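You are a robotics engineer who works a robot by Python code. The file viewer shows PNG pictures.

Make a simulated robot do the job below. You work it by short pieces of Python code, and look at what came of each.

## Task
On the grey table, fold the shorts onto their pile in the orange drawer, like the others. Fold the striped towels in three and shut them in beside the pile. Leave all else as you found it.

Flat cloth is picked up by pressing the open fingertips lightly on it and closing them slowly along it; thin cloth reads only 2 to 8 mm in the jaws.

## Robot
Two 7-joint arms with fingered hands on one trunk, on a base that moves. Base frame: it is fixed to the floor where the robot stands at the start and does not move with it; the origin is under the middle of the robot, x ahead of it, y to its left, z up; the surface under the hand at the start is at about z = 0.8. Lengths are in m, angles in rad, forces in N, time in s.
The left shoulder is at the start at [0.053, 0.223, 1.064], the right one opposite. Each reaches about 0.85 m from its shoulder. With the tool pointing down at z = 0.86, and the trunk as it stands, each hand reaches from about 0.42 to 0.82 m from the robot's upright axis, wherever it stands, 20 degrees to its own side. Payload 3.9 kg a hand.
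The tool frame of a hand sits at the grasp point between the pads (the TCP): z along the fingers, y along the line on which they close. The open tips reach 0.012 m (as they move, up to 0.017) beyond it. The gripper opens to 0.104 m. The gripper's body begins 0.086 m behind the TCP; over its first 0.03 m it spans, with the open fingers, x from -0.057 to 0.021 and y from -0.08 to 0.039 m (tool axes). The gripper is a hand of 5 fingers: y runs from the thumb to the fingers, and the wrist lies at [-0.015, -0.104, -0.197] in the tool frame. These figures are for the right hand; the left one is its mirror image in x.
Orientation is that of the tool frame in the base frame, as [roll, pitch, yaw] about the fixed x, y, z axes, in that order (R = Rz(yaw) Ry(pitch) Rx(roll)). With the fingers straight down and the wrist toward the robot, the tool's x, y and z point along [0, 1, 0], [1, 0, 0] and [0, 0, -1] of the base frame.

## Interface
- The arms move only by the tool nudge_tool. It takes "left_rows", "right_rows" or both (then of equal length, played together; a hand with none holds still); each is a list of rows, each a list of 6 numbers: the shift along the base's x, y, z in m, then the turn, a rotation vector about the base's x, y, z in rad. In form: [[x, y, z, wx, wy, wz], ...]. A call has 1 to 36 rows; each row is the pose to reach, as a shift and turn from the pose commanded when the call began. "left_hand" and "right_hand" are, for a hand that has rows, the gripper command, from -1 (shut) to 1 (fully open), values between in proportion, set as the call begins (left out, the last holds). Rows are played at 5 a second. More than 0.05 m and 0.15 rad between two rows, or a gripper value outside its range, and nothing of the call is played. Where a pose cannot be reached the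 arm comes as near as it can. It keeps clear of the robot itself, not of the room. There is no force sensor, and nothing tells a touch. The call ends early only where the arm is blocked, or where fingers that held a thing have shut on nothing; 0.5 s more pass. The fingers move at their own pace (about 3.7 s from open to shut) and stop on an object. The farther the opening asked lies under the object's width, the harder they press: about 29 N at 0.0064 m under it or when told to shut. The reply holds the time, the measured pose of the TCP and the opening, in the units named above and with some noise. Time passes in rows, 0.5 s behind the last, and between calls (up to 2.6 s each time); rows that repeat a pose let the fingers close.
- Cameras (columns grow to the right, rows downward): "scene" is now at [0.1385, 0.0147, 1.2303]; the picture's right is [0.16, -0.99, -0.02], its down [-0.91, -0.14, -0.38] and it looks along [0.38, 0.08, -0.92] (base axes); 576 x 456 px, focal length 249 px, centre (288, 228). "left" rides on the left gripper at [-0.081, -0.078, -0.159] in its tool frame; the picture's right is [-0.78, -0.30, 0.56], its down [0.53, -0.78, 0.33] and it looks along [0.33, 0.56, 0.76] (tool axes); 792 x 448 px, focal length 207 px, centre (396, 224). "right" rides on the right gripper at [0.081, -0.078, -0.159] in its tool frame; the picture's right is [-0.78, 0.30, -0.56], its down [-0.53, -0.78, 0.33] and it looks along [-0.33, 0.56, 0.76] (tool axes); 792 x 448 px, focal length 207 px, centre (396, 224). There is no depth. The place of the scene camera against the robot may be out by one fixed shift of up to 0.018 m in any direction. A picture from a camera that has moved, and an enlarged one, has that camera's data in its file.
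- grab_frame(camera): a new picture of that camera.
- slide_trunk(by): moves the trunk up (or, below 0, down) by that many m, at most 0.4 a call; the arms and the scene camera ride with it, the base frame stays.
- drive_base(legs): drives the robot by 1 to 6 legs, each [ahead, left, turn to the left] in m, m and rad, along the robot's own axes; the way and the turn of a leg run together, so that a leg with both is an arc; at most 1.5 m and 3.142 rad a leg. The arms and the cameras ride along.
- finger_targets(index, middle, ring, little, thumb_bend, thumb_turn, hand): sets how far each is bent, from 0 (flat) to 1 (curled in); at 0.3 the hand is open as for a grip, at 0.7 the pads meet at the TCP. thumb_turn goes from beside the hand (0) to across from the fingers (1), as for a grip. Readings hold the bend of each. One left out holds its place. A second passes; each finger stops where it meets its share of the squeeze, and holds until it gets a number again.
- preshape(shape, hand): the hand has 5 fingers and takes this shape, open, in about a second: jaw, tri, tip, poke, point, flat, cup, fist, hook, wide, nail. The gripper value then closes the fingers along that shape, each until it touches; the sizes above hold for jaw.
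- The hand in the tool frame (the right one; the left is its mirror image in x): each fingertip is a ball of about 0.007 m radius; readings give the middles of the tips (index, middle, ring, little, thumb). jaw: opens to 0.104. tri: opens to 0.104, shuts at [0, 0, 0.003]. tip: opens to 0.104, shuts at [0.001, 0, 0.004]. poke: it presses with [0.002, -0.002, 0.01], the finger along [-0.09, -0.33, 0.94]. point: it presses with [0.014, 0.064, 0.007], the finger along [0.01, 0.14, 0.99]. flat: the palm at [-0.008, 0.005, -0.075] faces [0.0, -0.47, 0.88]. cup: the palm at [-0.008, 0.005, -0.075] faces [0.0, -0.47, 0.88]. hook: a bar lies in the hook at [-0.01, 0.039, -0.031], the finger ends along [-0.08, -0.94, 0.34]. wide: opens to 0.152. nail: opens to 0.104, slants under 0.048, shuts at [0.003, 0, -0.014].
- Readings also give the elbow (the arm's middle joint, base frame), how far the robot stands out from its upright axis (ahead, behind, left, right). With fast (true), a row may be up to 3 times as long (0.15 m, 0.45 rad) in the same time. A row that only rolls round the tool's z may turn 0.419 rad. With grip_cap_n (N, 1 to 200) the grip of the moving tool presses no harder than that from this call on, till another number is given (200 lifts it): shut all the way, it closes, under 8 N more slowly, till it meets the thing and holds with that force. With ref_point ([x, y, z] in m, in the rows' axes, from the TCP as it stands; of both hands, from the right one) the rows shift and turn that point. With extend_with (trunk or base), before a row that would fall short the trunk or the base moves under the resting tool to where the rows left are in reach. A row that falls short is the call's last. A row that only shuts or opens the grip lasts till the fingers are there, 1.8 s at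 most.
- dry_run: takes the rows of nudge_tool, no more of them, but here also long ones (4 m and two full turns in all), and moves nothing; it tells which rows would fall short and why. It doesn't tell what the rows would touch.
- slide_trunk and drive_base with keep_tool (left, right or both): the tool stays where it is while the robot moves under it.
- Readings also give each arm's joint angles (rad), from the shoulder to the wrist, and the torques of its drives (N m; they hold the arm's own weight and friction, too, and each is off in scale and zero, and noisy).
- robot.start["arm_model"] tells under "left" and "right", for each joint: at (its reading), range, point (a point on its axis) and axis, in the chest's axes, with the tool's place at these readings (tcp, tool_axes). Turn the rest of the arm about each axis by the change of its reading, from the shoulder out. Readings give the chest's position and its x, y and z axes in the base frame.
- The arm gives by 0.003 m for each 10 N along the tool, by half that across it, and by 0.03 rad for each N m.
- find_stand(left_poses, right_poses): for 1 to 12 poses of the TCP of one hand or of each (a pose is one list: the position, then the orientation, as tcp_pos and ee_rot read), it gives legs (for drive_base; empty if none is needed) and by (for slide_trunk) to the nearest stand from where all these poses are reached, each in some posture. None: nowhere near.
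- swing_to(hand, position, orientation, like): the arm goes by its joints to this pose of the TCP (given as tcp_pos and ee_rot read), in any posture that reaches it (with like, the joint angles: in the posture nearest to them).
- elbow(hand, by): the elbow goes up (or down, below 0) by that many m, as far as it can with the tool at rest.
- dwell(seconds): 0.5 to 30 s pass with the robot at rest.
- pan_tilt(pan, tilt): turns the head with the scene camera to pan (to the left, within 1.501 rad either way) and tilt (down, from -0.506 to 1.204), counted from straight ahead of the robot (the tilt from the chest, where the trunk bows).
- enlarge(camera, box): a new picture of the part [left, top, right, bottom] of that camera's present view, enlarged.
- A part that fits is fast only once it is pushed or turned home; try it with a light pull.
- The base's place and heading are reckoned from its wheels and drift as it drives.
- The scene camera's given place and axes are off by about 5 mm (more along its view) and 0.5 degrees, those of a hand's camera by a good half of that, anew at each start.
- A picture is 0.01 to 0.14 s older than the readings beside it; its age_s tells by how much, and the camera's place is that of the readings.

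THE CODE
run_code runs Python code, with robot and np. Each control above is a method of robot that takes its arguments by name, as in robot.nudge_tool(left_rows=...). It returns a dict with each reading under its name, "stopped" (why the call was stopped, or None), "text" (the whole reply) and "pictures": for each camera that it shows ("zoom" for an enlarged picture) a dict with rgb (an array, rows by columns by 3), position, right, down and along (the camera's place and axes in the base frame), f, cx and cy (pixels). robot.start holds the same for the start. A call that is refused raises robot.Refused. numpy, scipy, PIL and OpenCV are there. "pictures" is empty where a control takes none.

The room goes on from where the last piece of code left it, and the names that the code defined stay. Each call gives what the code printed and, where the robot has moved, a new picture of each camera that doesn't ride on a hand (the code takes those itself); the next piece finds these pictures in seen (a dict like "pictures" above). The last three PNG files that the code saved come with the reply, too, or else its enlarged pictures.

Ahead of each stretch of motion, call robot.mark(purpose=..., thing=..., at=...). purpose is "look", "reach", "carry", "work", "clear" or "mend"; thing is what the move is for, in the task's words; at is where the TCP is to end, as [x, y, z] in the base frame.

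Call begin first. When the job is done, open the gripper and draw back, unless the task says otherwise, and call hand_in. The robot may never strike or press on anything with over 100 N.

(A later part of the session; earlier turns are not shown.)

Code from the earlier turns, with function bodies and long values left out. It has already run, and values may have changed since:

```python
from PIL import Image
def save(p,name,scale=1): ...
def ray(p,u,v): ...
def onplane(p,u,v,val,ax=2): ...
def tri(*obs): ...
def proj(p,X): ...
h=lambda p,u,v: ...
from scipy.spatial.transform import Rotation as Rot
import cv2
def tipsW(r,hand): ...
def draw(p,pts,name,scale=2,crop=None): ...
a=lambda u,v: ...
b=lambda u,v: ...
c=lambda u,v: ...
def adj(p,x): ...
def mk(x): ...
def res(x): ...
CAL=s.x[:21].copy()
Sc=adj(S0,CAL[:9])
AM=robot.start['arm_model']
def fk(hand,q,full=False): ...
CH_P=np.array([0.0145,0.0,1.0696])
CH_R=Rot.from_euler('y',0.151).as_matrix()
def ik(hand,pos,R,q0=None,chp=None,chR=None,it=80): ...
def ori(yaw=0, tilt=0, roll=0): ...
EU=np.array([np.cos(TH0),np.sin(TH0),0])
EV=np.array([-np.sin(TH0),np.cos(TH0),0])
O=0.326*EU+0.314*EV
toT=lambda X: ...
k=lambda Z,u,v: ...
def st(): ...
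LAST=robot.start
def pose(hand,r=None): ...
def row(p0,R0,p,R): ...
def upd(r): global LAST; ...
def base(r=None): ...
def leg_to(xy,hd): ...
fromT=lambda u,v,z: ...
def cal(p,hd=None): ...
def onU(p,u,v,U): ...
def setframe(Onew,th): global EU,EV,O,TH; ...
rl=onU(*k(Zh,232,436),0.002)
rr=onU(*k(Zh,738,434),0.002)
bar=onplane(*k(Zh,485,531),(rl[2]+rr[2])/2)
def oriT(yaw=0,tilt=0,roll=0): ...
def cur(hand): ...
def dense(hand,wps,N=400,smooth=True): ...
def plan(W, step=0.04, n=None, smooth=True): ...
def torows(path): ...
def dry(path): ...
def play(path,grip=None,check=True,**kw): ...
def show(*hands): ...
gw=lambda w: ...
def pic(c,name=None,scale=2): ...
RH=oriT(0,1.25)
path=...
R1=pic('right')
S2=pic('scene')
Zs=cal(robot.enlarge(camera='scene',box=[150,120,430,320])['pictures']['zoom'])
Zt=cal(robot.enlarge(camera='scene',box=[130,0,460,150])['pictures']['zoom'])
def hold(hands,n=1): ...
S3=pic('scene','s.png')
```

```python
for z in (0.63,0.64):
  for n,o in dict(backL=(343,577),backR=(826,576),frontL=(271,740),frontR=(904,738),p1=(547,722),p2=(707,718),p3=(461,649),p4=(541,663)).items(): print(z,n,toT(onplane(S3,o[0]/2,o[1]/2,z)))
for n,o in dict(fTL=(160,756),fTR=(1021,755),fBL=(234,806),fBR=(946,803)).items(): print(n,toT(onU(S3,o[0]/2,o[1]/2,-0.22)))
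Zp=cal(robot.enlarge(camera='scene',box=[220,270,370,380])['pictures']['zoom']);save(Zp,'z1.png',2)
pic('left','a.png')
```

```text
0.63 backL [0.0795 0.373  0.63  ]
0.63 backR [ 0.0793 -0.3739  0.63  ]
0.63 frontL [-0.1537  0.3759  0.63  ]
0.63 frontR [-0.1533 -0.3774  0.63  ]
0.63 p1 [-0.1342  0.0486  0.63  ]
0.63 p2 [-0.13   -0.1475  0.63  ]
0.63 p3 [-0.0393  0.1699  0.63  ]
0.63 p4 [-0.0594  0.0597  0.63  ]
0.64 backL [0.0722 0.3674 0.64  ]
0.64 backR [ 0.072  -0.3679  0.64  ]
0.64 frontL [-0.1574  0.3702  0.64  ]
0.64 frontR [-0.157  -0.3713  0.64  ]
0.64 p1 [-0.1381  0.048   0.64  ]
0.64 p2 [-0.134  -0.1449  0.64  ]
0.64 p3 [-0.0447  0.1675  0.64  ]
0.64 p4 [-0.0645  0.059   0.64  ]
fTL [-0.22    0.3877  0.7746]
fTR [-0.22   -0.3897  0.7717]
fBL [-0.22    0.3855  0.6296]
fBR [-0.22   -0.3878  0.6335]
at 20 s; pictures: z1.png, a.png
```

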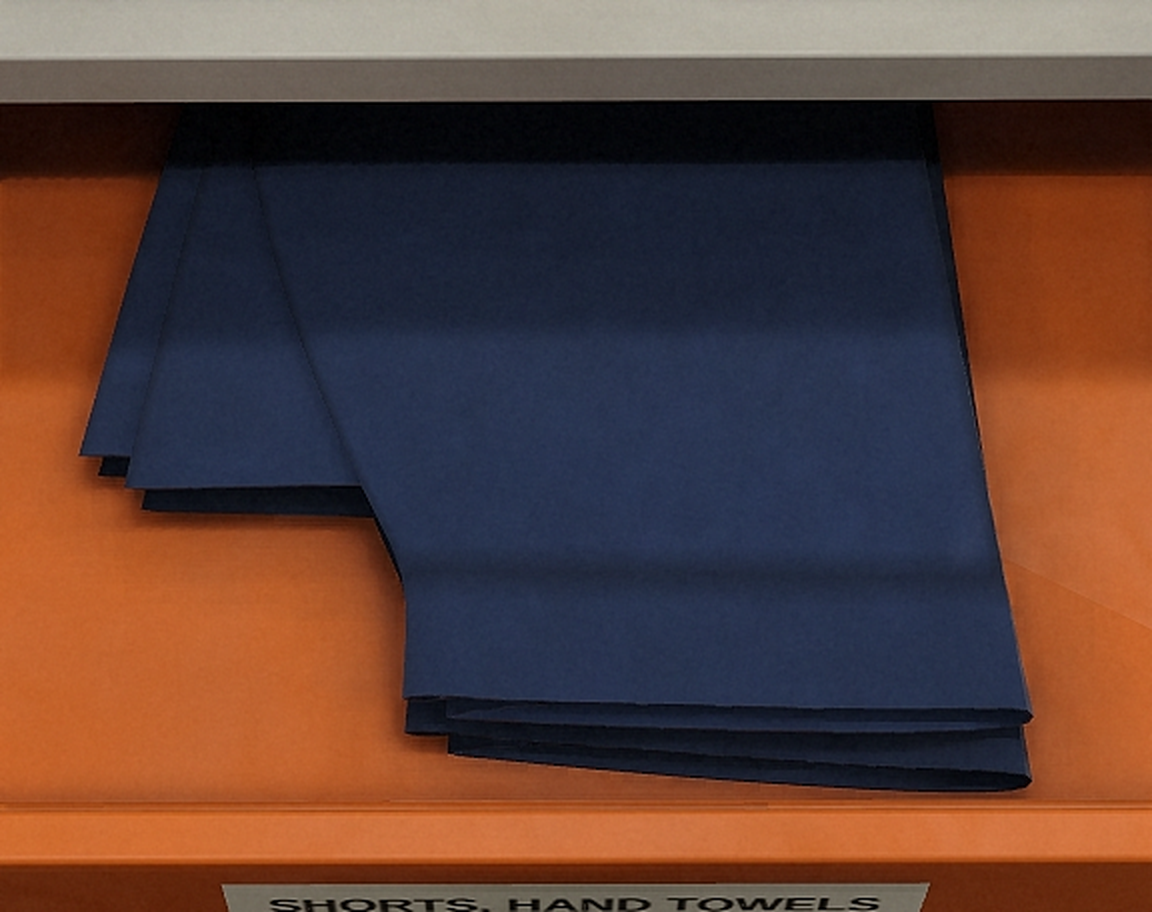

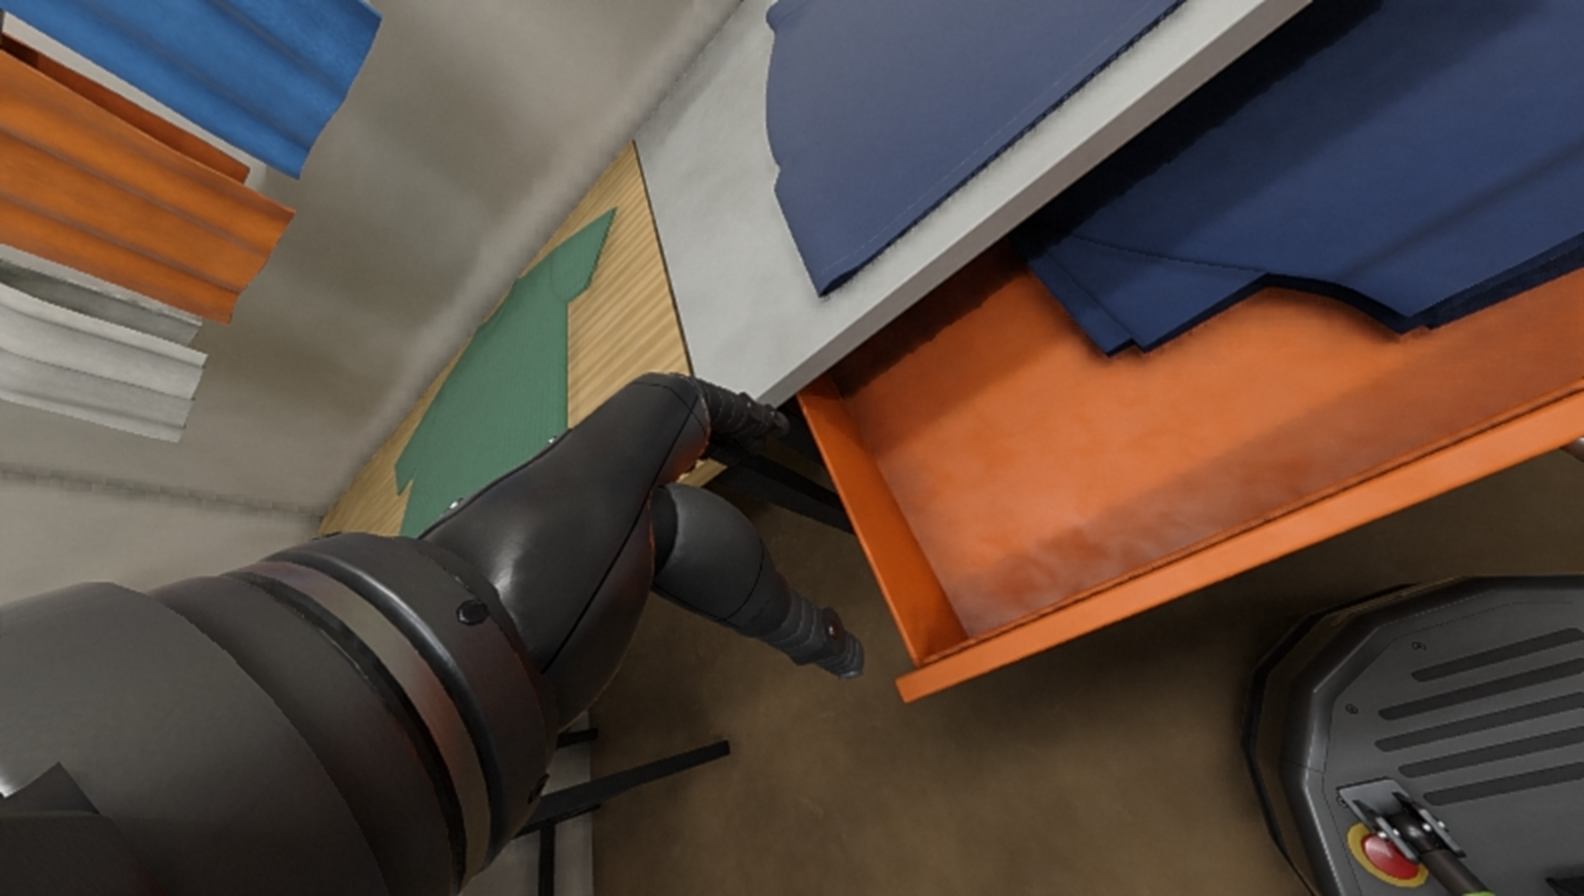

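```python
robot.mark(purpose="work",thing="orange drawer",at=list(map(float,fromT(-0.333,0.015,0.673))))
play(plan({'right':[(fromT(-0.333,0.015,0.673),RH)]},step=0.012));show('right');print(LAST['right_fingertips'],LAST['right_joint angles'])
S3=pic('scene','s.png');pic('left','a.png')
```

```text
right T [-0.335   0.0144  0.6741] err [-0.0021 -0.0003  0.0011] rot [-0.011 -0.005 -0.005] w 0.0 tq [-1.23, -4.08, -1.74, 6.49, -1.77, 0.47, 0.41]
[[0.0061, 0.0018, 0.0044], [-0.0112, 0.0022, 0.0025], [-0.0281, 0.0037, 0.0001], [-0.0429, 0.0059, -0.0125], [-0.0002, -0.0092, 0.0026]] [0.089, 0.253, -1.642, 1.527, -1.948, -1.749, 1.812]
at 22 s; pictures: scene, s.png, a.png
```

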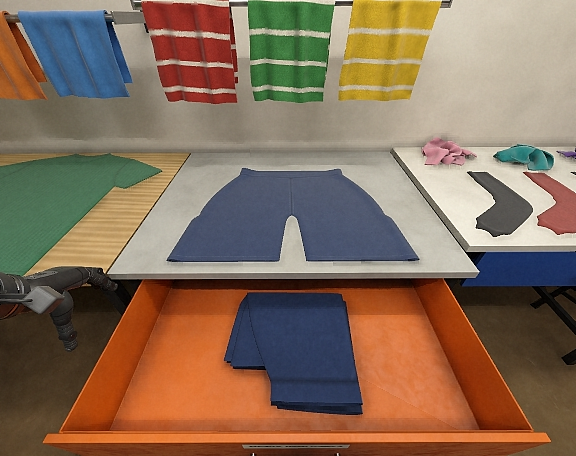

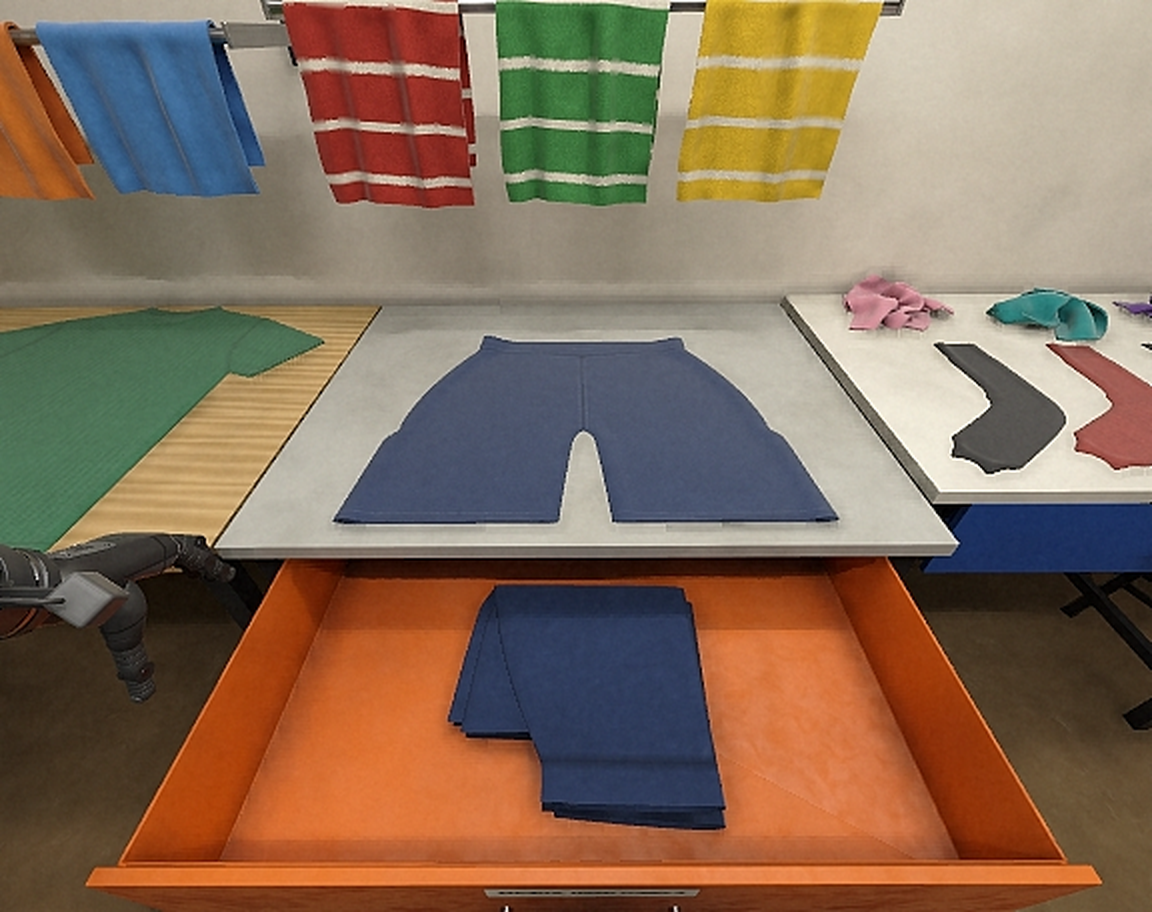

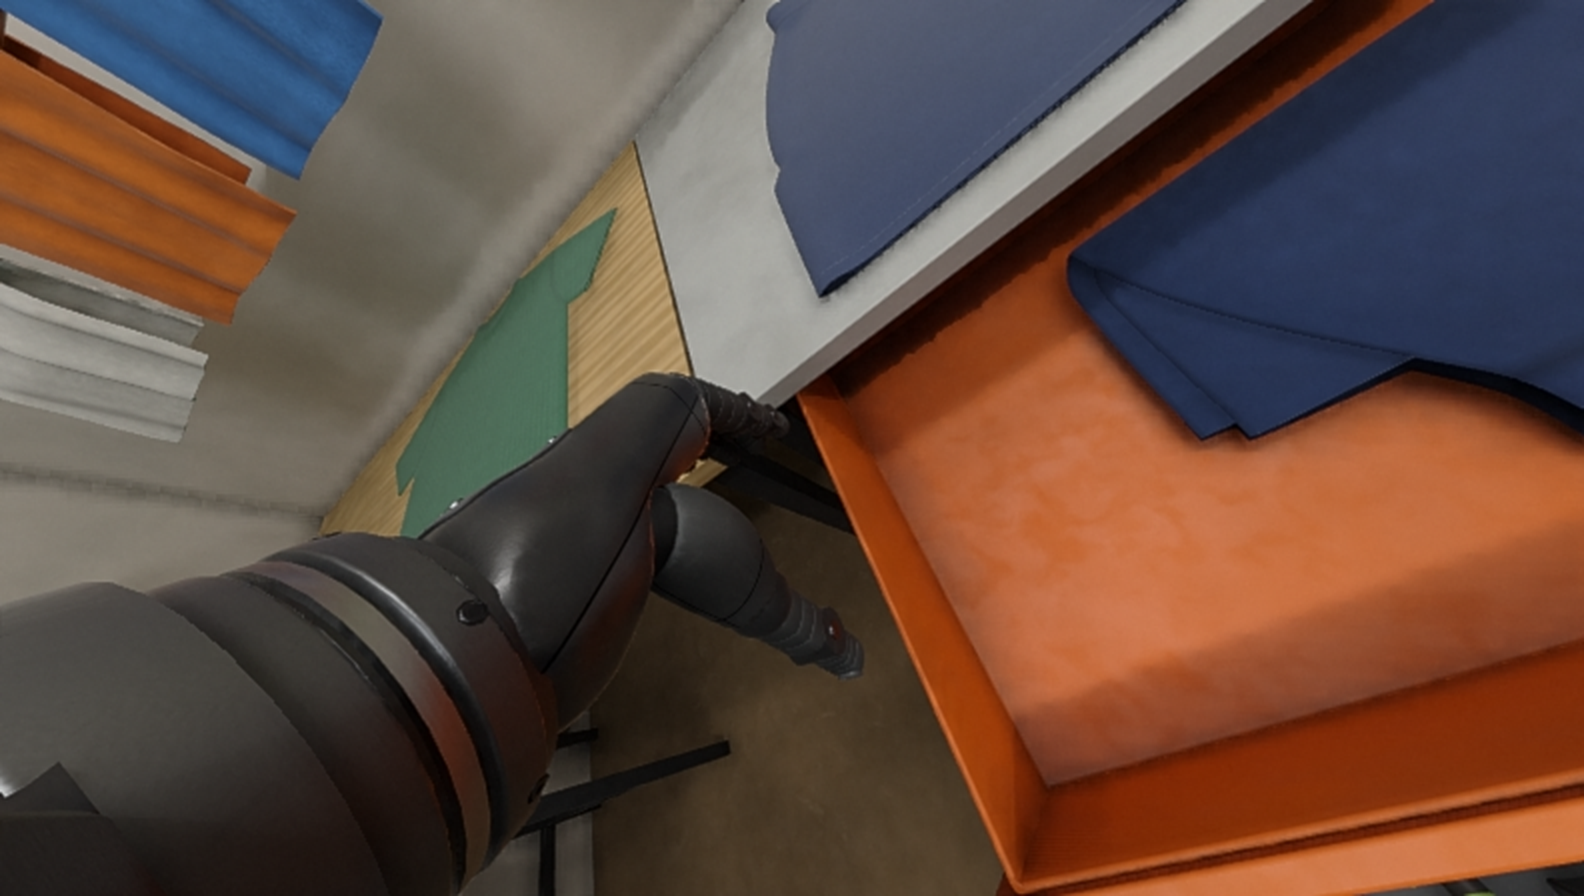

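```python
def ortho(p,z,ur,vr,name=None,ppm=1500,grid=0.05):
    us=np.arange(ur[1],ur[0],-1/ppm);vs=np.arange(vr[1],vr[0],-1/ppm)
    U,V=np.meshgrid(us,vs,indexing='ij')
    X=O+U[...,None]*EU+V[...,None]*EV+np.array([0,0,z])
    d=X-np.array(p['position']);zz=d@np.array(p['along'])
    mx=(p['cx']+p['f']*(d@np.array(p['right']))/zz-0.5).astype(np.float32);my=(p['cy']+p['f']*(d@np.array(p['down']))/zz-0.5).astype(np.float32)
    mx[zz<=0]=-10
    im=cv2.remap(np.ascontiguousarray(p['rgb']),mx,my,cv2.INTER_CUBIC)
    raw=im.copy()
    im=(255*(im/255.)**0.75).astype(np.uint8)
    if grid:
        ov=im.copy()
        for u in np.arange(np.ceil(ur[0]/grid)*grid,ur[1],grid):
            y=int(round((ur[1]-u)*ppm));cv2.line(ov,(0,y),(im.shape[1],y),(255,255,255),1)
        for v in np.arange(np.ceil(vr[0]/grid)*grid,vr[1],grid):
            x=int(round((vr[1]-v)*ppm));cv2.line(ov,(x,0),(x,im.shape[0]),(255,255,255),1)
        im=cv2.addWeighted(im,0.7,ov,0.3,0)
        for u in np.arange(np.ceil(ur[0]/grid)*grid,ur[1],grid): cv2.putText(im,'%.2f'%u,(2,int((ur[1]-u)*ppm)-2),0,0.45,(255,0,255),1)
        for v in np.arange(np.ceil(vr[0]/grid)*grid,vr[1],grid): cv2.putText(im,'%.2f'%v,(int((vr[1]-v)*ppm)+2,12),0,0.45,(255,0,255),1)
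    if name: Image.fromarray(im).save(name)
    return raw
def zoom(box,c='scene'):
    p=robot.enlarge(camera=c,box=[int(b_) for b_ in box])['pictures']['zoom']
    return cal(p) if c=='scene' else adj(p,CAL[9:15] if c=='left' else CAL[15:21])
Zp=zoom([205,280,385,425]);save(Zp,'z1.png',2)
ortho(Zp,0.655,(-0.3,0.1),(-0.25,0.25),'a.png',2000)
ortho(Zs,0.80,(-0.02,0.62),(-0.4,0.4),'b.png',1500)
L3=pic('left')
print(toT(tri(h(S3,448,720),h(L3,1203,439))[0]),toT(tri(h(S3,462,732),h(L3,1250,438))[0]),toT(tri(h(S3,496,587),h(L3,1068,258))[0]))
print('floor corner',toT(onU(L3,1048/2,784/2,-0.31+0.028)), toT(onU(L3,1020/2,885/2,-0.31+0.022)))
```

```text
[-0.141   0.1654  0.6486] [-0.1533  0.1467  0.647 ] [0.0481 0.1306 0.6472]
floor corner [-0.282   0.3603  0.6889] [-0.288   0.3664  0.792 ]
at 22 s; pictures: z1.png, a.png, b.png
```

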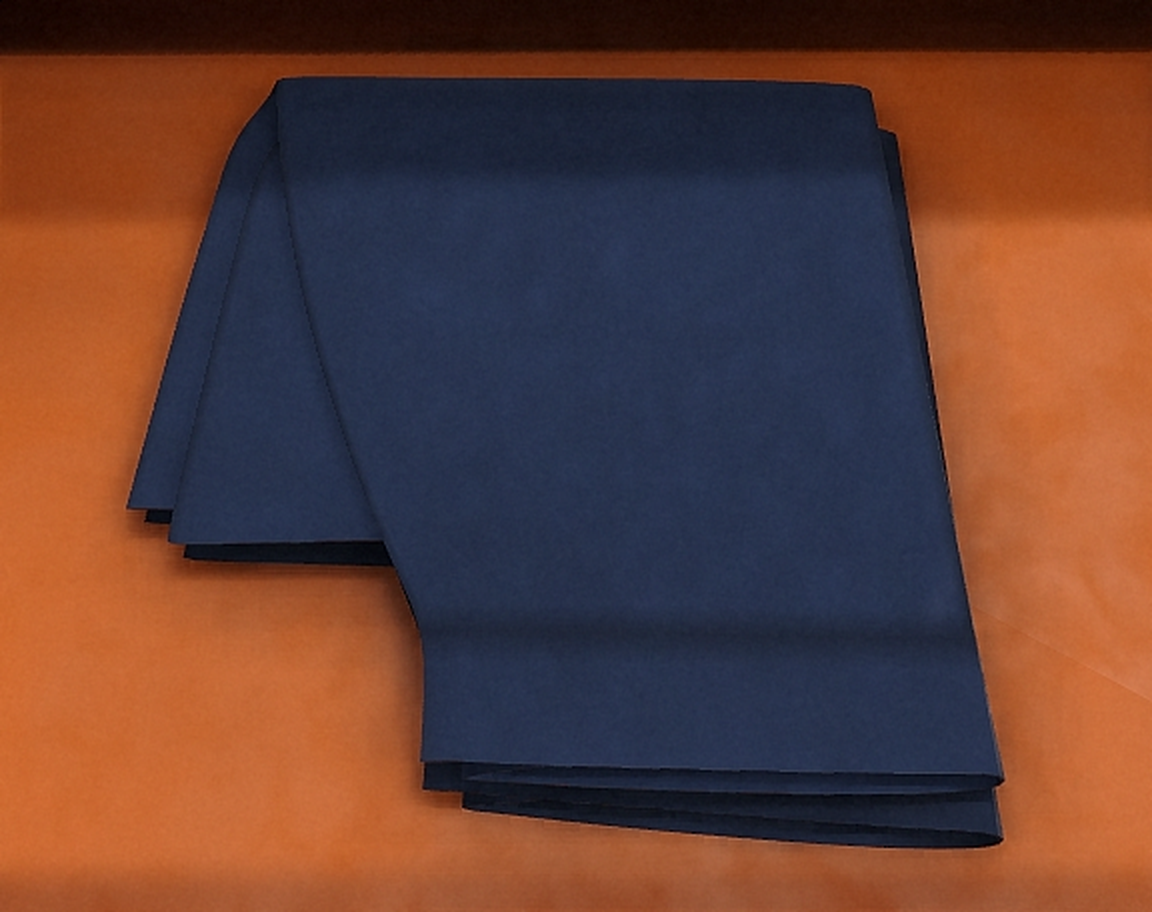

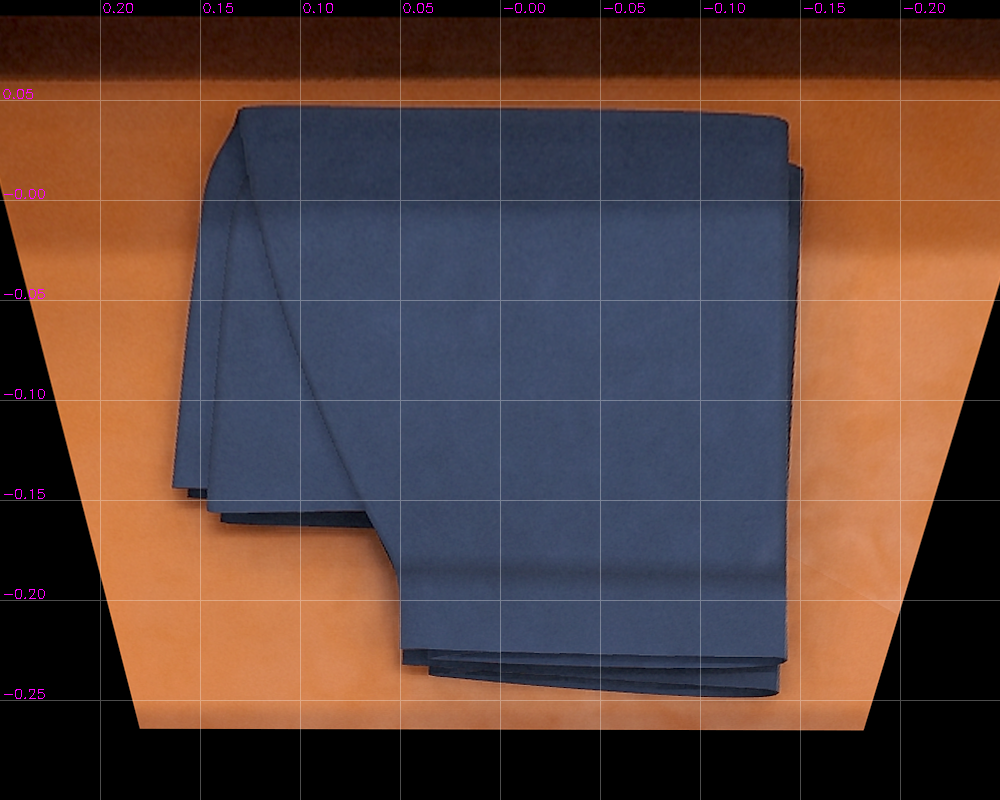

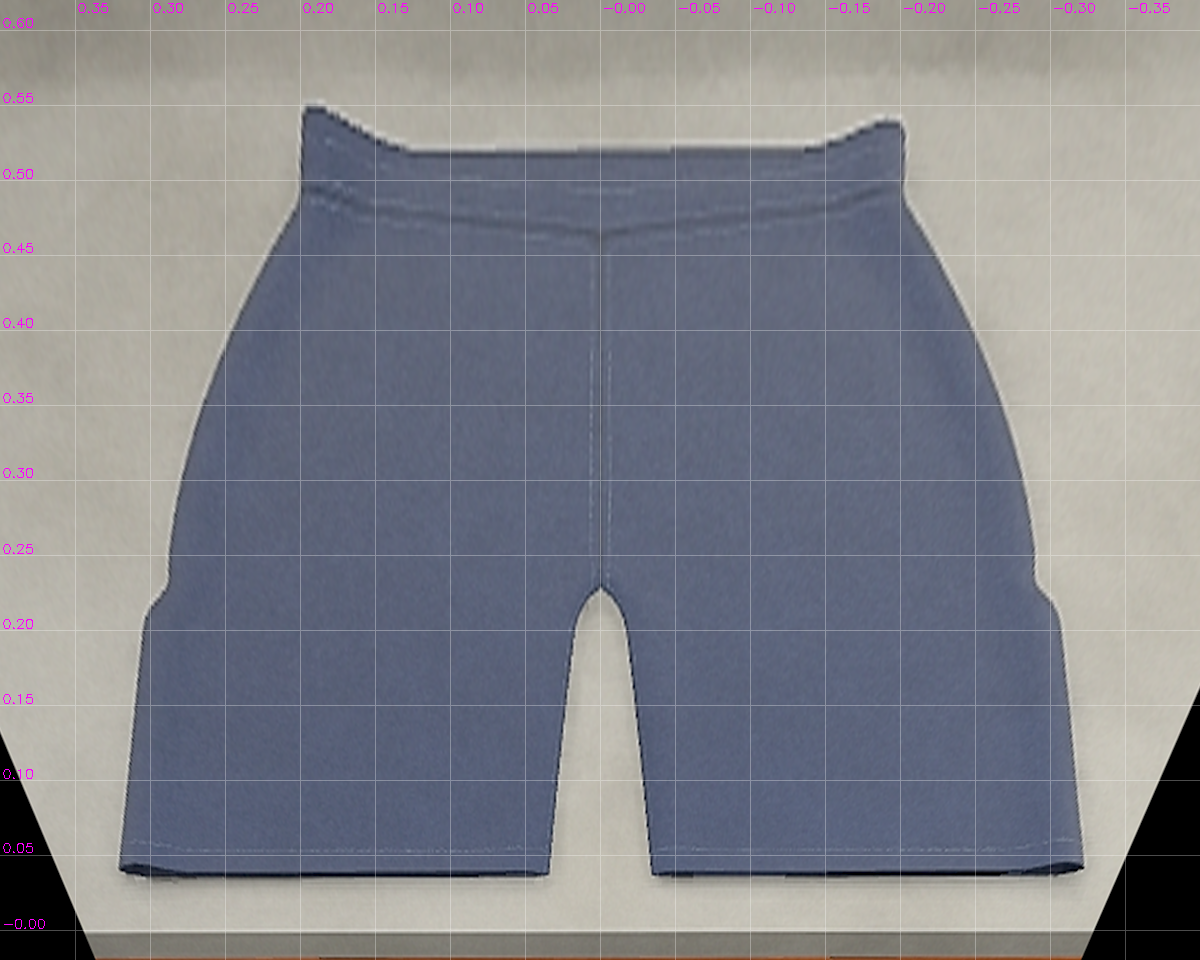

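```python
import time
def rotm(ax,a):
    K=np.array([[0,-ax[2],ax[1]],[ax[2],0,-ax[0]],[-ax[1],ax[0],0]])
    return np.eye(3)+np.sin(a)[:,None,None]*K+(1-np.cos(a))[:,None,None]*(K@K)
def fkb(hand,Q):
    m=AM[hand];N=len(Q);R=np.tile(np.eye(3),(N,1,1));t=np.zeros((N,3));P=[];A=[]
    for i in range(7):
        ax=np.array(m['axis'][i]);ax=ax/np.linalg.norm(ax);p=np.array(m['point'][i])
        P.append(R@p+t);A.append(R@ax);Ri=rotm(ax,Q[:,i]-m['at'][i])
        t=t+np.einsum('nij,nj->ni',R,p-Ri@p);R=R@Ri
    return R@np.array(m['tcp'])+t,R@np.array(m['tool_axes']).T,np.stack(P,1),np.stack(A,1)
SEEDS=np.array([[0.215,0.958,0.269,2.265,0.937,-1.611,0.419],[1.503,0.258,-1.22,1.658,0.747,-1.676,1.2],[0.8,0.8,-0.7,1.6,0.6,-1.3,0.5]])
def ikb(hand,pos,R,Q0,chp=None,chR=None,it=40,margin=0.06):
    chp=CH_P if chp is None else chp;chR=CH_R if chR is None else chR
    p=(np.array(pos)-chp)@chR;Rd=chR.T@np.array(R)
    rg=np.array(AM[hand]['range']);lo=rg[:,0]+margin;hi=rg[:,1]-margin;Q=np.array(Q0,float)
    for _ in range(it):
        x,Rt,P,A=fkb(hand,Q)
        e=np.c_[p-x,0.3*Rot.from_matrix(Rd@Rt.transpose(0,2,1)).as_rotvec()]
        J=np.concatenate([np.cross(A,x[:,None]-P),0.3*A],2).transpose(0,2,1)
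        free=np.ones_like(Q)
        for k_ in range(2):
            Jf=J*free[:,None,:];dq=np.einsum('nji,nj->ni',Jf,np.linalg.solve(Jf@Jf.transpose(0,2,1)+4e-4*np.eye(6),e[...,None])[...,0])
            free[((Q<=lo+1e-6)&(dq<0))|((Q>=hi-1e-6)&(dq>0))]=0
        dq*=np.minimum(1,0.3/np.maximum(1e-9,abs(dq).max(1)))[:,None];Q=np.clip(Q+dq,lo,hi)
    return Q,np.linalg.norm(e,axis=1),P@chR.T+chp
def reach(hand,pos,R,**kw):
    E=[]
    for s_ in SEEDS: E.append(ikb(hand,pos,R,np.tile(s_,(len(pos),1)),**kw)[1])
    return np.min(E,0)
import itertools
def torob(stand,P,R):
    Rz=Rot.from_euler('z',-stand[2]).as_matrix()
    return Rz@(np.array(P)-np.array([stand[0],stand[1],0])),Rz@R
stands=list(itertools.product([-0.15,-0.22,-0.3,-0.38],[-0.25,-0.15,-0.07,0,0.07,0.15,0.25],[-0.7,-0.35,0,0.35,0.7]))
t0=time.time();res_={}
for hand,which in [('left','far'),('right','near'),('left','near'),('right','far')]:
    ug,vg,hh=(0.46,0.20,0.13) if which=='far' else (0.08,0.30,0.2)
    for yaw in (-1.4,-1.0,1.0,1.4):
        PP=[];RR=[]
        for s_ in stands:
            for (v,z,tl) in [(-vg,0.8,0.15),(0,0.8+hh,0.3),(vg,0.81,0.3)]:
                a_,b_=torob(s_,[ug,v,z],ori(yaw,tl));PP.append(a_);RR.append(b_)
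        res_[hand,which,yaw]=reach(hand,PP,RR).reshape(-1,3).max(1)
print(time.time()-t0)
for i,s_ in enumerate(stands):
    ok=[k_ for k_ in res_ if res_[k_][i]<0.004]
    for A_,B_ in [(('left','far'),('right','near')),(('left','near'),('right','far'))]:
        ya=[k_[2] for k_ in ok if k_[:2]==A_];yb=[k_[2] for k_ in ok if k_[:2]==B_]
        if ya and yb: print(s_,A_,ya,B_,yb)
```

```text
5.494282245635986
(-0.15, -0.25, 0.7) ('left', 'near') [-1.4, -1.0] ('right', 'far') [1.0, 1.4]
(-0.15, -0.15, 0.35) ('left', 'near') [-1.4] ('right', 'far') [1.0, 1.4]
(-0.15, -0.15, 0.7) ('left', 'near') [-1.4, -1.0] ('right', 'far') [1.0, 1.4]
(-0.15, -0.07, 0.35) ('left', 'near') [-1.4] ('right', 'far') [1.0, 1.4]
(-0.15, 0.07, -0.35) ('left', 'far') [-1.4, -1.0] ('right', 'near') [1.4]
(-0.15, 0.15, -0.7) ('left', 'far') [-1.4, -1.0] ('right', 'near') [1.0, 1.4]
(-0.15, 0.15, -0.35) ('left', 'far') [-1.4, -1.0] ('right', 'near') [1.4]
(-0.15, 0.25, -0.7) ('left', 'far') [-1.4, -1.0] ('right', 'near') [1.0, 1.4]
(-0.22, -0.25, 0.7) ('left', 'near') [-1.0] ('right', 'far') [1.0]
(-0.22, -0.15, 0.35) ('left', 'near') [-1.4, -1.0] ('right', 'far') [1.0]
(-0.22, -0.07, 0.35) ('left', 'near') [-1.4] ('right', 'far') [1.0, 1.4]
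(-0.22, 0, 0) ('left', 'near') [-1.4] ('right', 'far') [1.0]
(-0.22, 0.07, -0.35) ('left', 'far') [-1.0] ('right', 'near') [1.0, 1.4]
(-0.22, 0.15, -0.7) ('left', 'far') [-1.4, -1.0] ('right', 'near') [1.0, 1.4]
at 22 s; pictures: none, as the robot has not moved
```

```python
robot.mark(purpose="work",thing="orange drawer",at=list(map(float,fromT(-0.025,0.015,0.673))))
p=plan({'right':[(fromT(-0.05,0.015,0.673),RH)]},step=0.028)
p['right']+=[(fromT(u,0.015,0.673),RH) for u in (-0.036,-0.028,-0.0235)]
play(p);show('right')
# next poses, robot-relative, for the stand at u=-0.21, v=-0.17
print(toT(np.r_[base()[:2],0]),base()[2]-TH)
for st_ in [(-0.21,-0.17,0),(-0.21,-0.12,0),(-0.19,-0.12,-0.15),(-0.21,-0.1,-0.2)]:
    out=[]
    for hand,P,R in [('left',[0.46,-0.2,0.8],ori(-1.15)),('left',[0.46,-0.2,0.8],ori(-1.35)),('right',[0.08,-0.29,0.8],ori(1.2)),('right',[0.08,-0.29,0.8],ori(1.45))]:
        a_,b_=torob(st_,P,R);out.append(round(float(reach(hand,[a_],[b_])[0]),3))
    print(st_,out)
```

```text
right T [-0.0264  0.0168  0.6718] err [-0.0026  0.0022 -0.0012] rot [-0.012 -0.004  0.005] w 0.0 tq [15.7, -2.92, 6.02, 7.68, -2.34, -2.36, 0.25]
[-0.5568  0.0058  0.    ] -0.0015000000000000013
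(-0.21, -0.17, 0) [0.0, 0.0, 0.023, 0.002]
(-0.21, -0.12, 0) [0.0, 0.01, 0.018, 0.0]
(-0.19, -0.12, -0.15) [0.0, 0.0, 0.008, 0.0]
(-0.21, -0.1, -0.2) [0.0, 0.0, 0.0, 0.0]
at 25 s; pictures: scene
```

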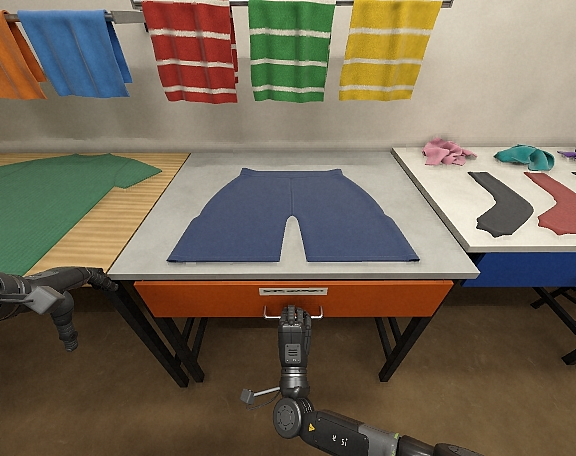

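```python
print(LAST['right_fingertips'],LAST['right_joint angles'],LAST['right_elbow'])
pic('right','a.png');Z=zoom([240,255,340,334]);save(Z,'z1.png',1.6)
S4=pic('scene');pic('left','b.png')
```

```text
[[0.0057, -0.0009, 0.0032], [-0.0097, -0.0006, 0.0011], [-0.027, -0.0026, -0.002], [-0.0424, 0.0029, -0.0117], [-0.0011, -0.0073, 0.0019]] [0.574, 0.133, -1.368, 1.169, -1.574, -1.326, 2.093] [-0.03, 0.066, 0.768]
at 25 s; pictures: a.png, z1.png, b.png
```

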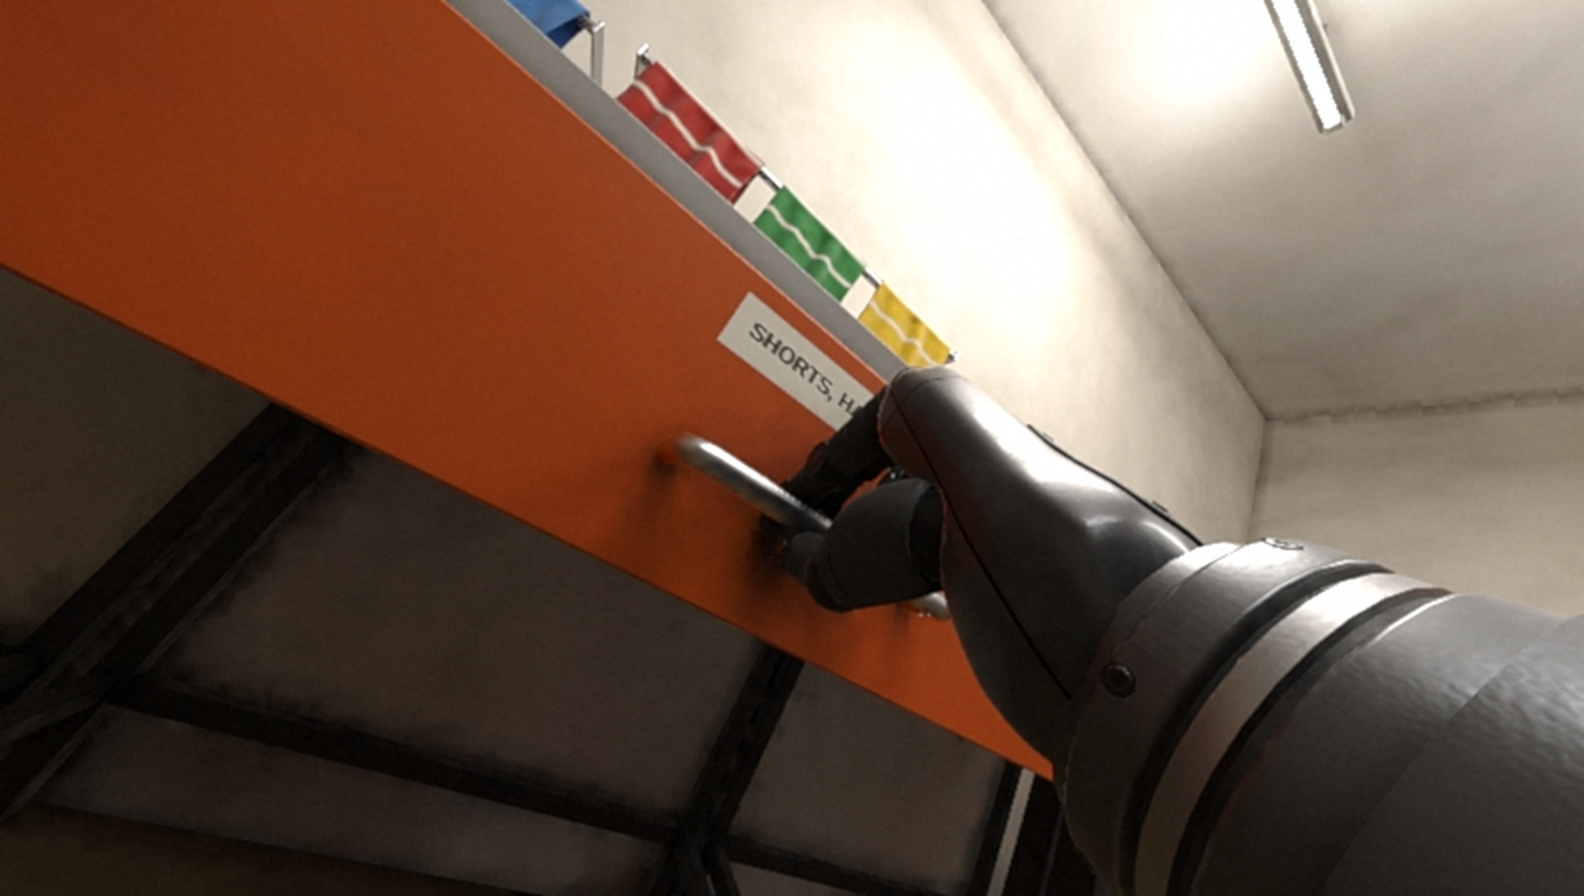

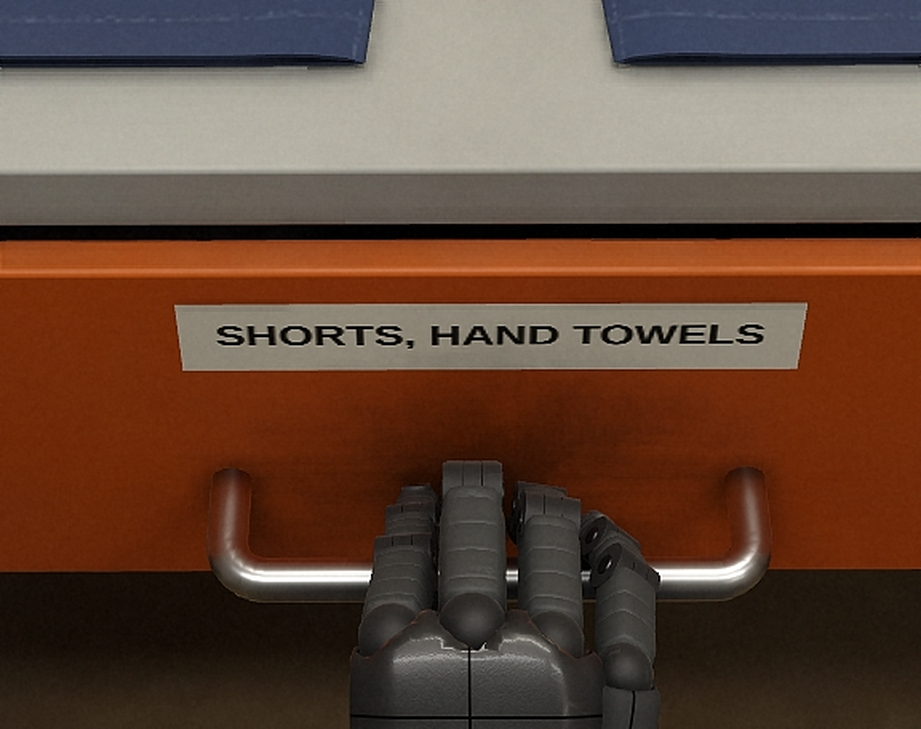

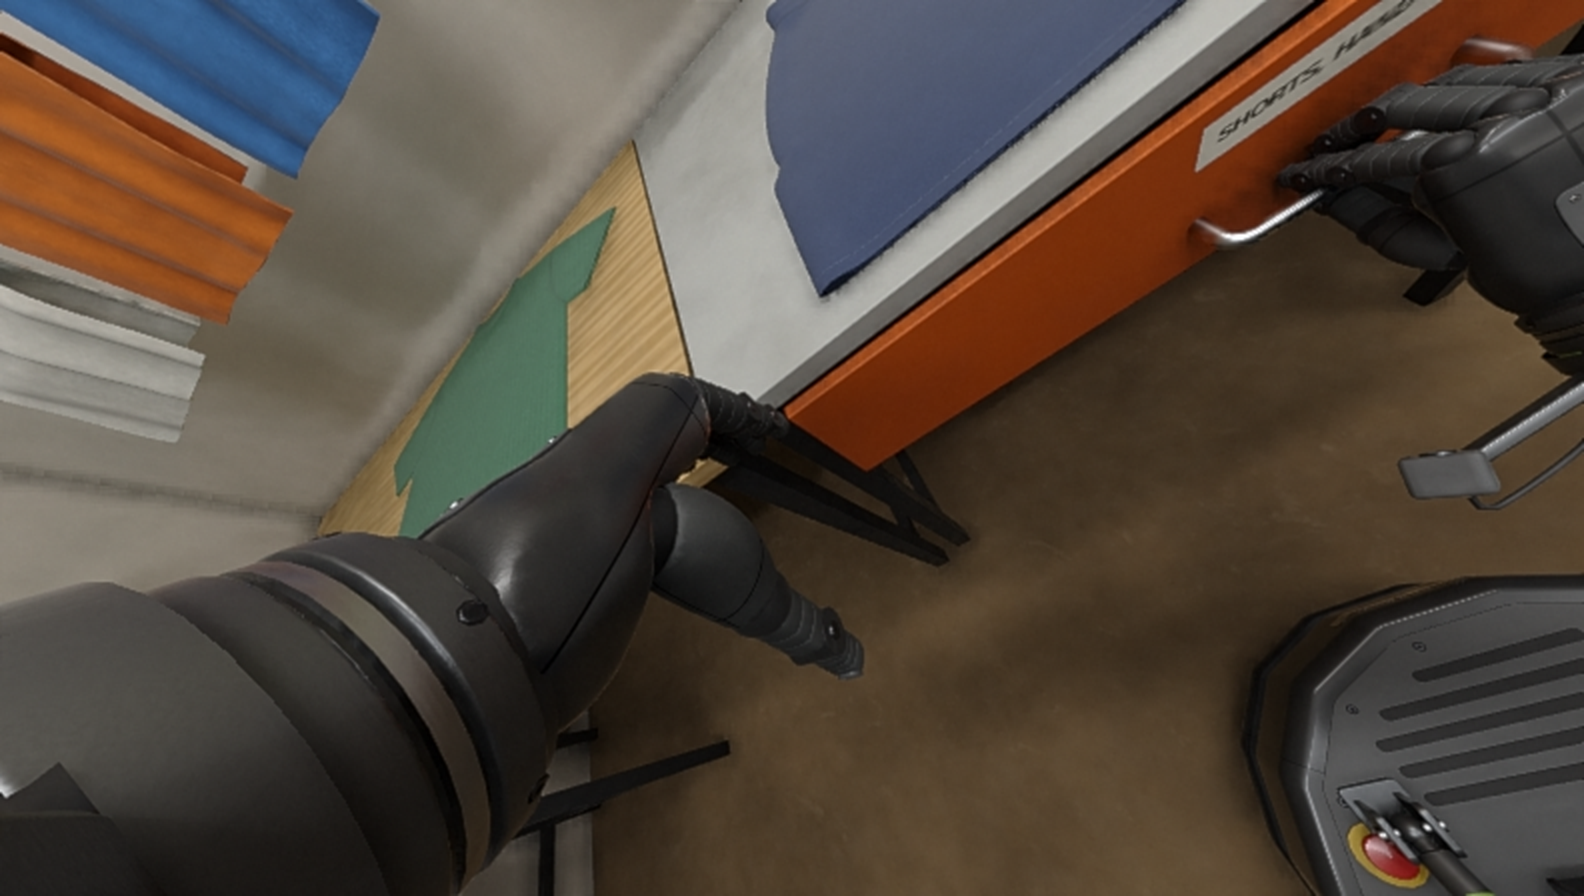

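```python
for n,o1,o2 in [('rBL',(334,201),(558,179)),('rBR',(474,204),(671,273)),('gBL',(509,201),(700,291)),('gBR',(646,202),(788,363)),('yBL',(678,199),(808,379))]:
    X,e=tri(h(S2,*o1),h(R1,*o2));print(n,toT(X),e)
save(Zt,'z1.png',2)
im=Image.fromarray(R1['rgb'][30:210,260:480]).resize((1320,1080),Image.BICUBIC);im.save('a.png')
```

```text
rBL [0.4849 0.402  1.0655] [0.003, 0.003]
rBR [0.4917 0.1809 1.0595] [0.0042, 0.0042]
gBL [0.4875 0.1227 1.065 ] [0.0036, 0.0036]
gBR [ 0.494  -0.0974  1.0622] [0.0043, 0.0043]
yBL [ 0.5003 -0.1522  1.0647] [0.0019, 0.0019]
at 25 s; pictures: z1.png, a.png
```

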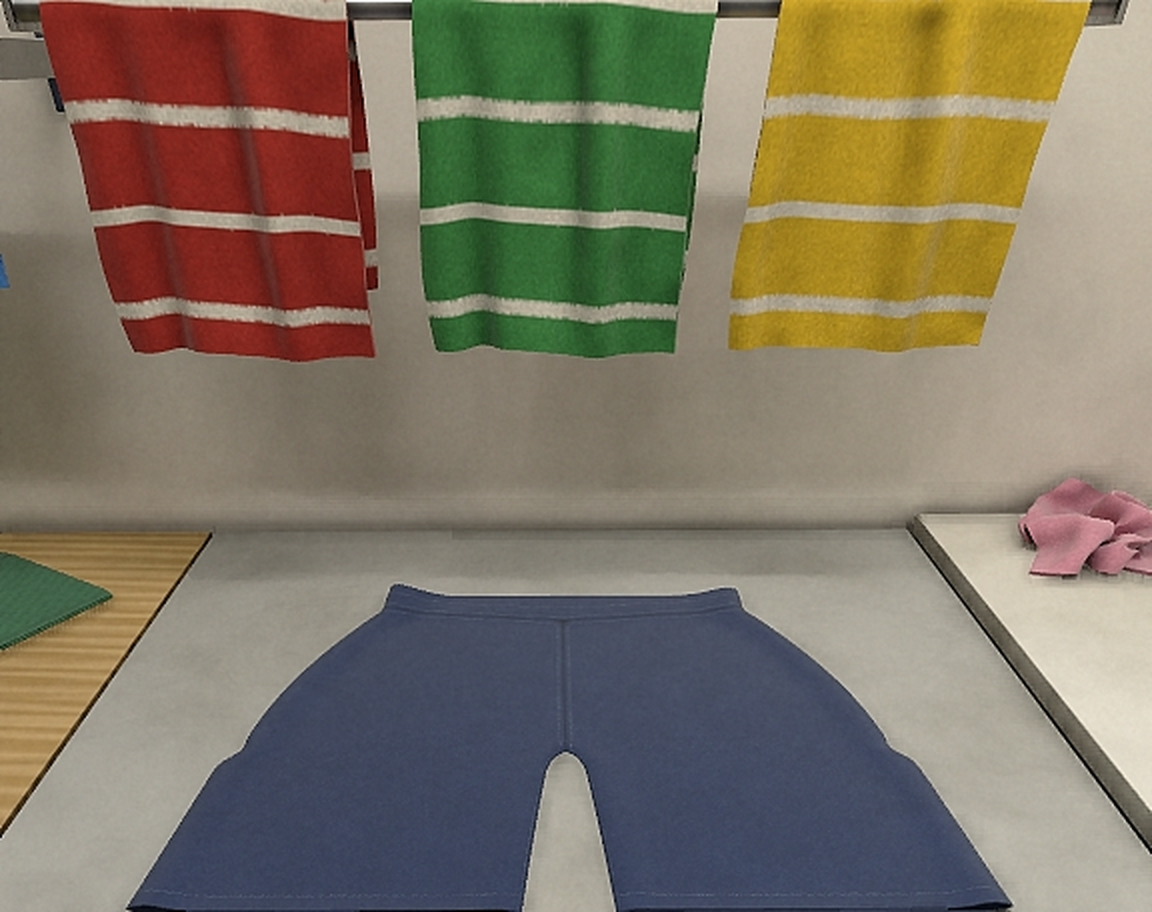

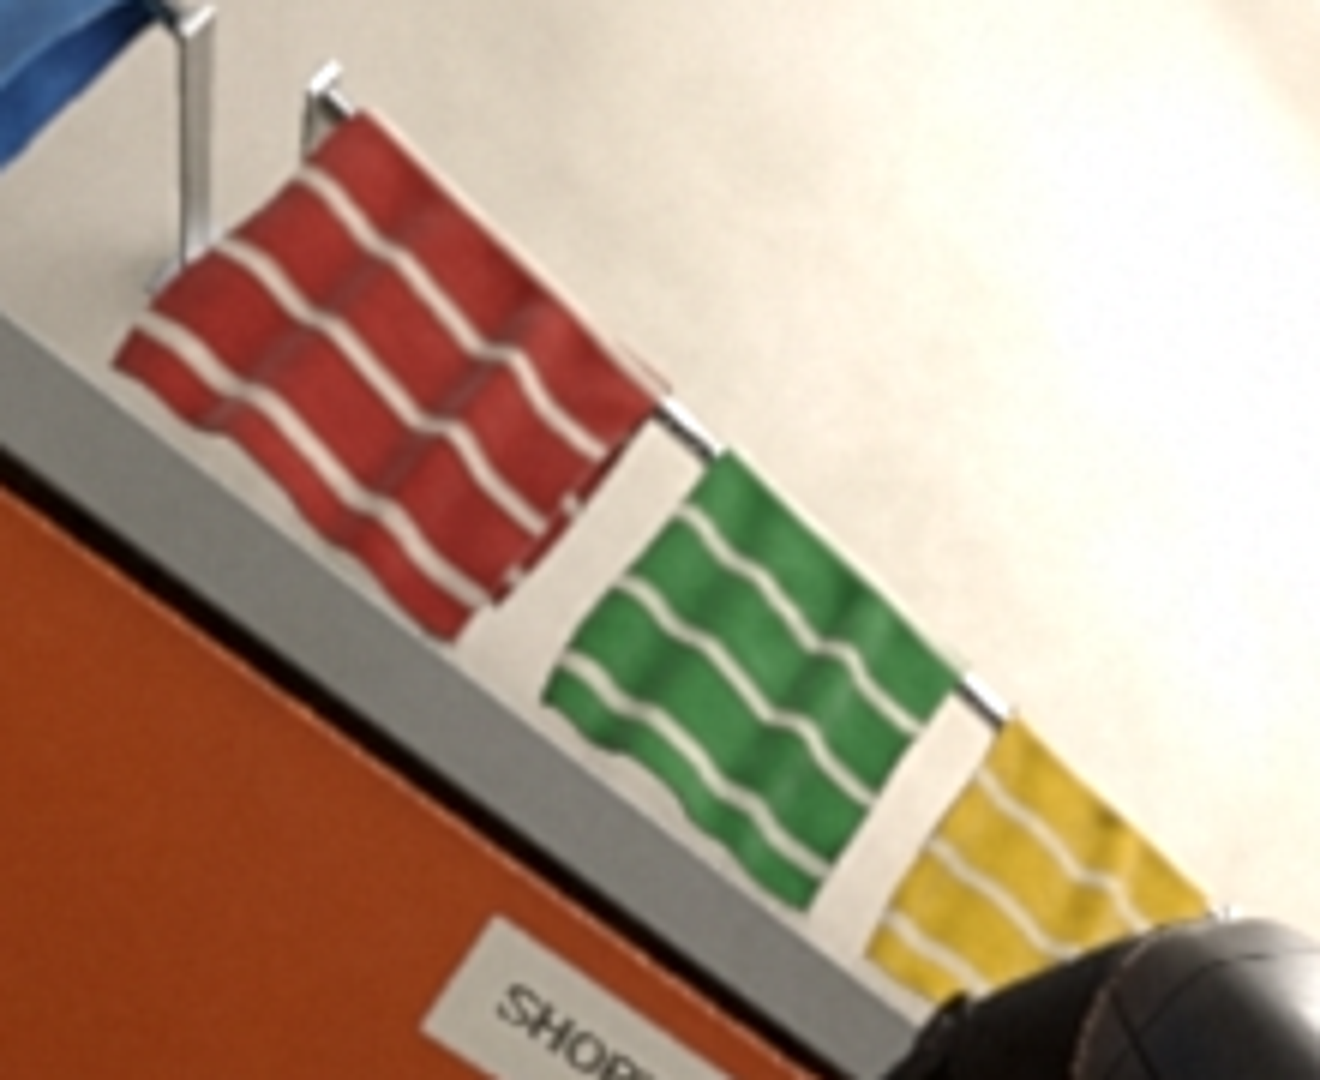

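```python
def standnow():
    b=base();t=toT(np.r_[b[:2],0]);return np.array([t[0],t[1],b[2]-TH])
def virt(stand,P,R):
    # table-frame pose seen from 'stand' -> base-frame pose with the same place against the robot as it stands now
    a_,b_=torob(stand,P,R);b=base();Rz=Rot.from_euler('z',b[2]).as_matrix()
    return Rz@a_+np.r_[b[:2],0],Rz@b_
def lean(R,a): return Rot.from_euler('y',-a).as_matrix()@R   # fingers swing away from the robot (table frame)
def dryw(W):
    kw={h_+'_rows':[row(*cur(h_),p,R) for p,R in w] for h_,w in W.items()}
    t=robot.dry_run(**kw)['text'];return '\n'.join(l for l in t.split('\n') if 'fingertips at' not in l)
print([onplane(Sc,u,v,0.22) for u,v in [(228,355),(371,382),(300,297),(245,320),(350,322)]])
N0=standnow()
for A_,sh in [((-0.21,-0.1,-0.2),0.28),((-0.22,-0.1,-0.25),0.28),((-0.23,-0.08,-0.3),0.3)]:
    B_=(A_[0],A_[1]+sh,A_[2])
    Lw=[cur('left'),virt(N0,[-0.1,0.33,0.87],ori(-0.2)),virt(N0,[0.0,0.2,0.88],ori(-0.6)),virt(A_,[0.46,-0.2,0.86],ori(-1.15)),virt(A_,[0.46,-0.2,0.805],ori(-1.15)),
        virt(A_,[0.455,-sh/2,0.91],lean(ori(-1.25),0.3)),virt(B_,[0.455,0.16,0.90],lean(ori(-1.4),0.3)),virt(B_,[0.46,0.19,0.81],lean(ori(-1.5,0.3),0.1))]
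    Rw=[virt(N0,[-0.11,0.01,0.68],ori(0,1.2)),virt(N0,[-0.17,-0.04,0.78],ori(0.4,0.7)),virt(N0,[-0.2,-0.08,0.85],ori(0.9,0.2)),virt(A_,[0.075,-0.295,0.86],ori(1.25)),virt(A_,[0.075,-0.295,0.805],ori(1.25)),
        virt(A_,[0.085,-sh/2-0.02,1.0],ori(1.45,0.4)),virt(B_,[0.085,0.2,0.98],ori(1.55,0.3)),virt(B_,[0.075,0.29,0.81],ori(1.65,0.0))]
    print(A_,sh,dryw({'left':Lw,'right':Rw}))
```

```text
[array([0.0193, 0.2513, 0.22  ]), array([ 0.0176, -0.2625,  0.22  ]), array([0.2633, 0.0209, 0.22  ]), array([0.1462, 0.2166, 0.22  ]), array([ 0.2017, -0.1784,  0.22  ])]
(-0.21, -0.1, -0.2) 0.28 right hand would fall short: row 3, 4, 5 (row 3: joint 4 at its end (1 is at the shoulder); short by 0.065 m and 0.506 rad; another posture of the arm reaches the last pose; with extend_with the robot looks for a place from which the rows are in reach)
(-0.22, -0.1, -0.25) 0.28 right hand would fall short: row 3, 4 (row 3: joint 4 at its end (1 is at the shoulder); short by 0.065 m and 0.506 rad; another posture of the arm reaches the last pose; with extend_with the robot looks for a place from which the rows are in reach)
(-0.23, -0.08, -0.3) 0.3 right hand would fall short: row 3, 4 (row 3: joint 4 at its end (1 is at the shoulder); short by 0.065 m and 0.506 rad; another posture of the arm reaches the last pose; with extend_with the robot looks for a place from which the rows are in reach)
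at 25 s; pictures: scene
```

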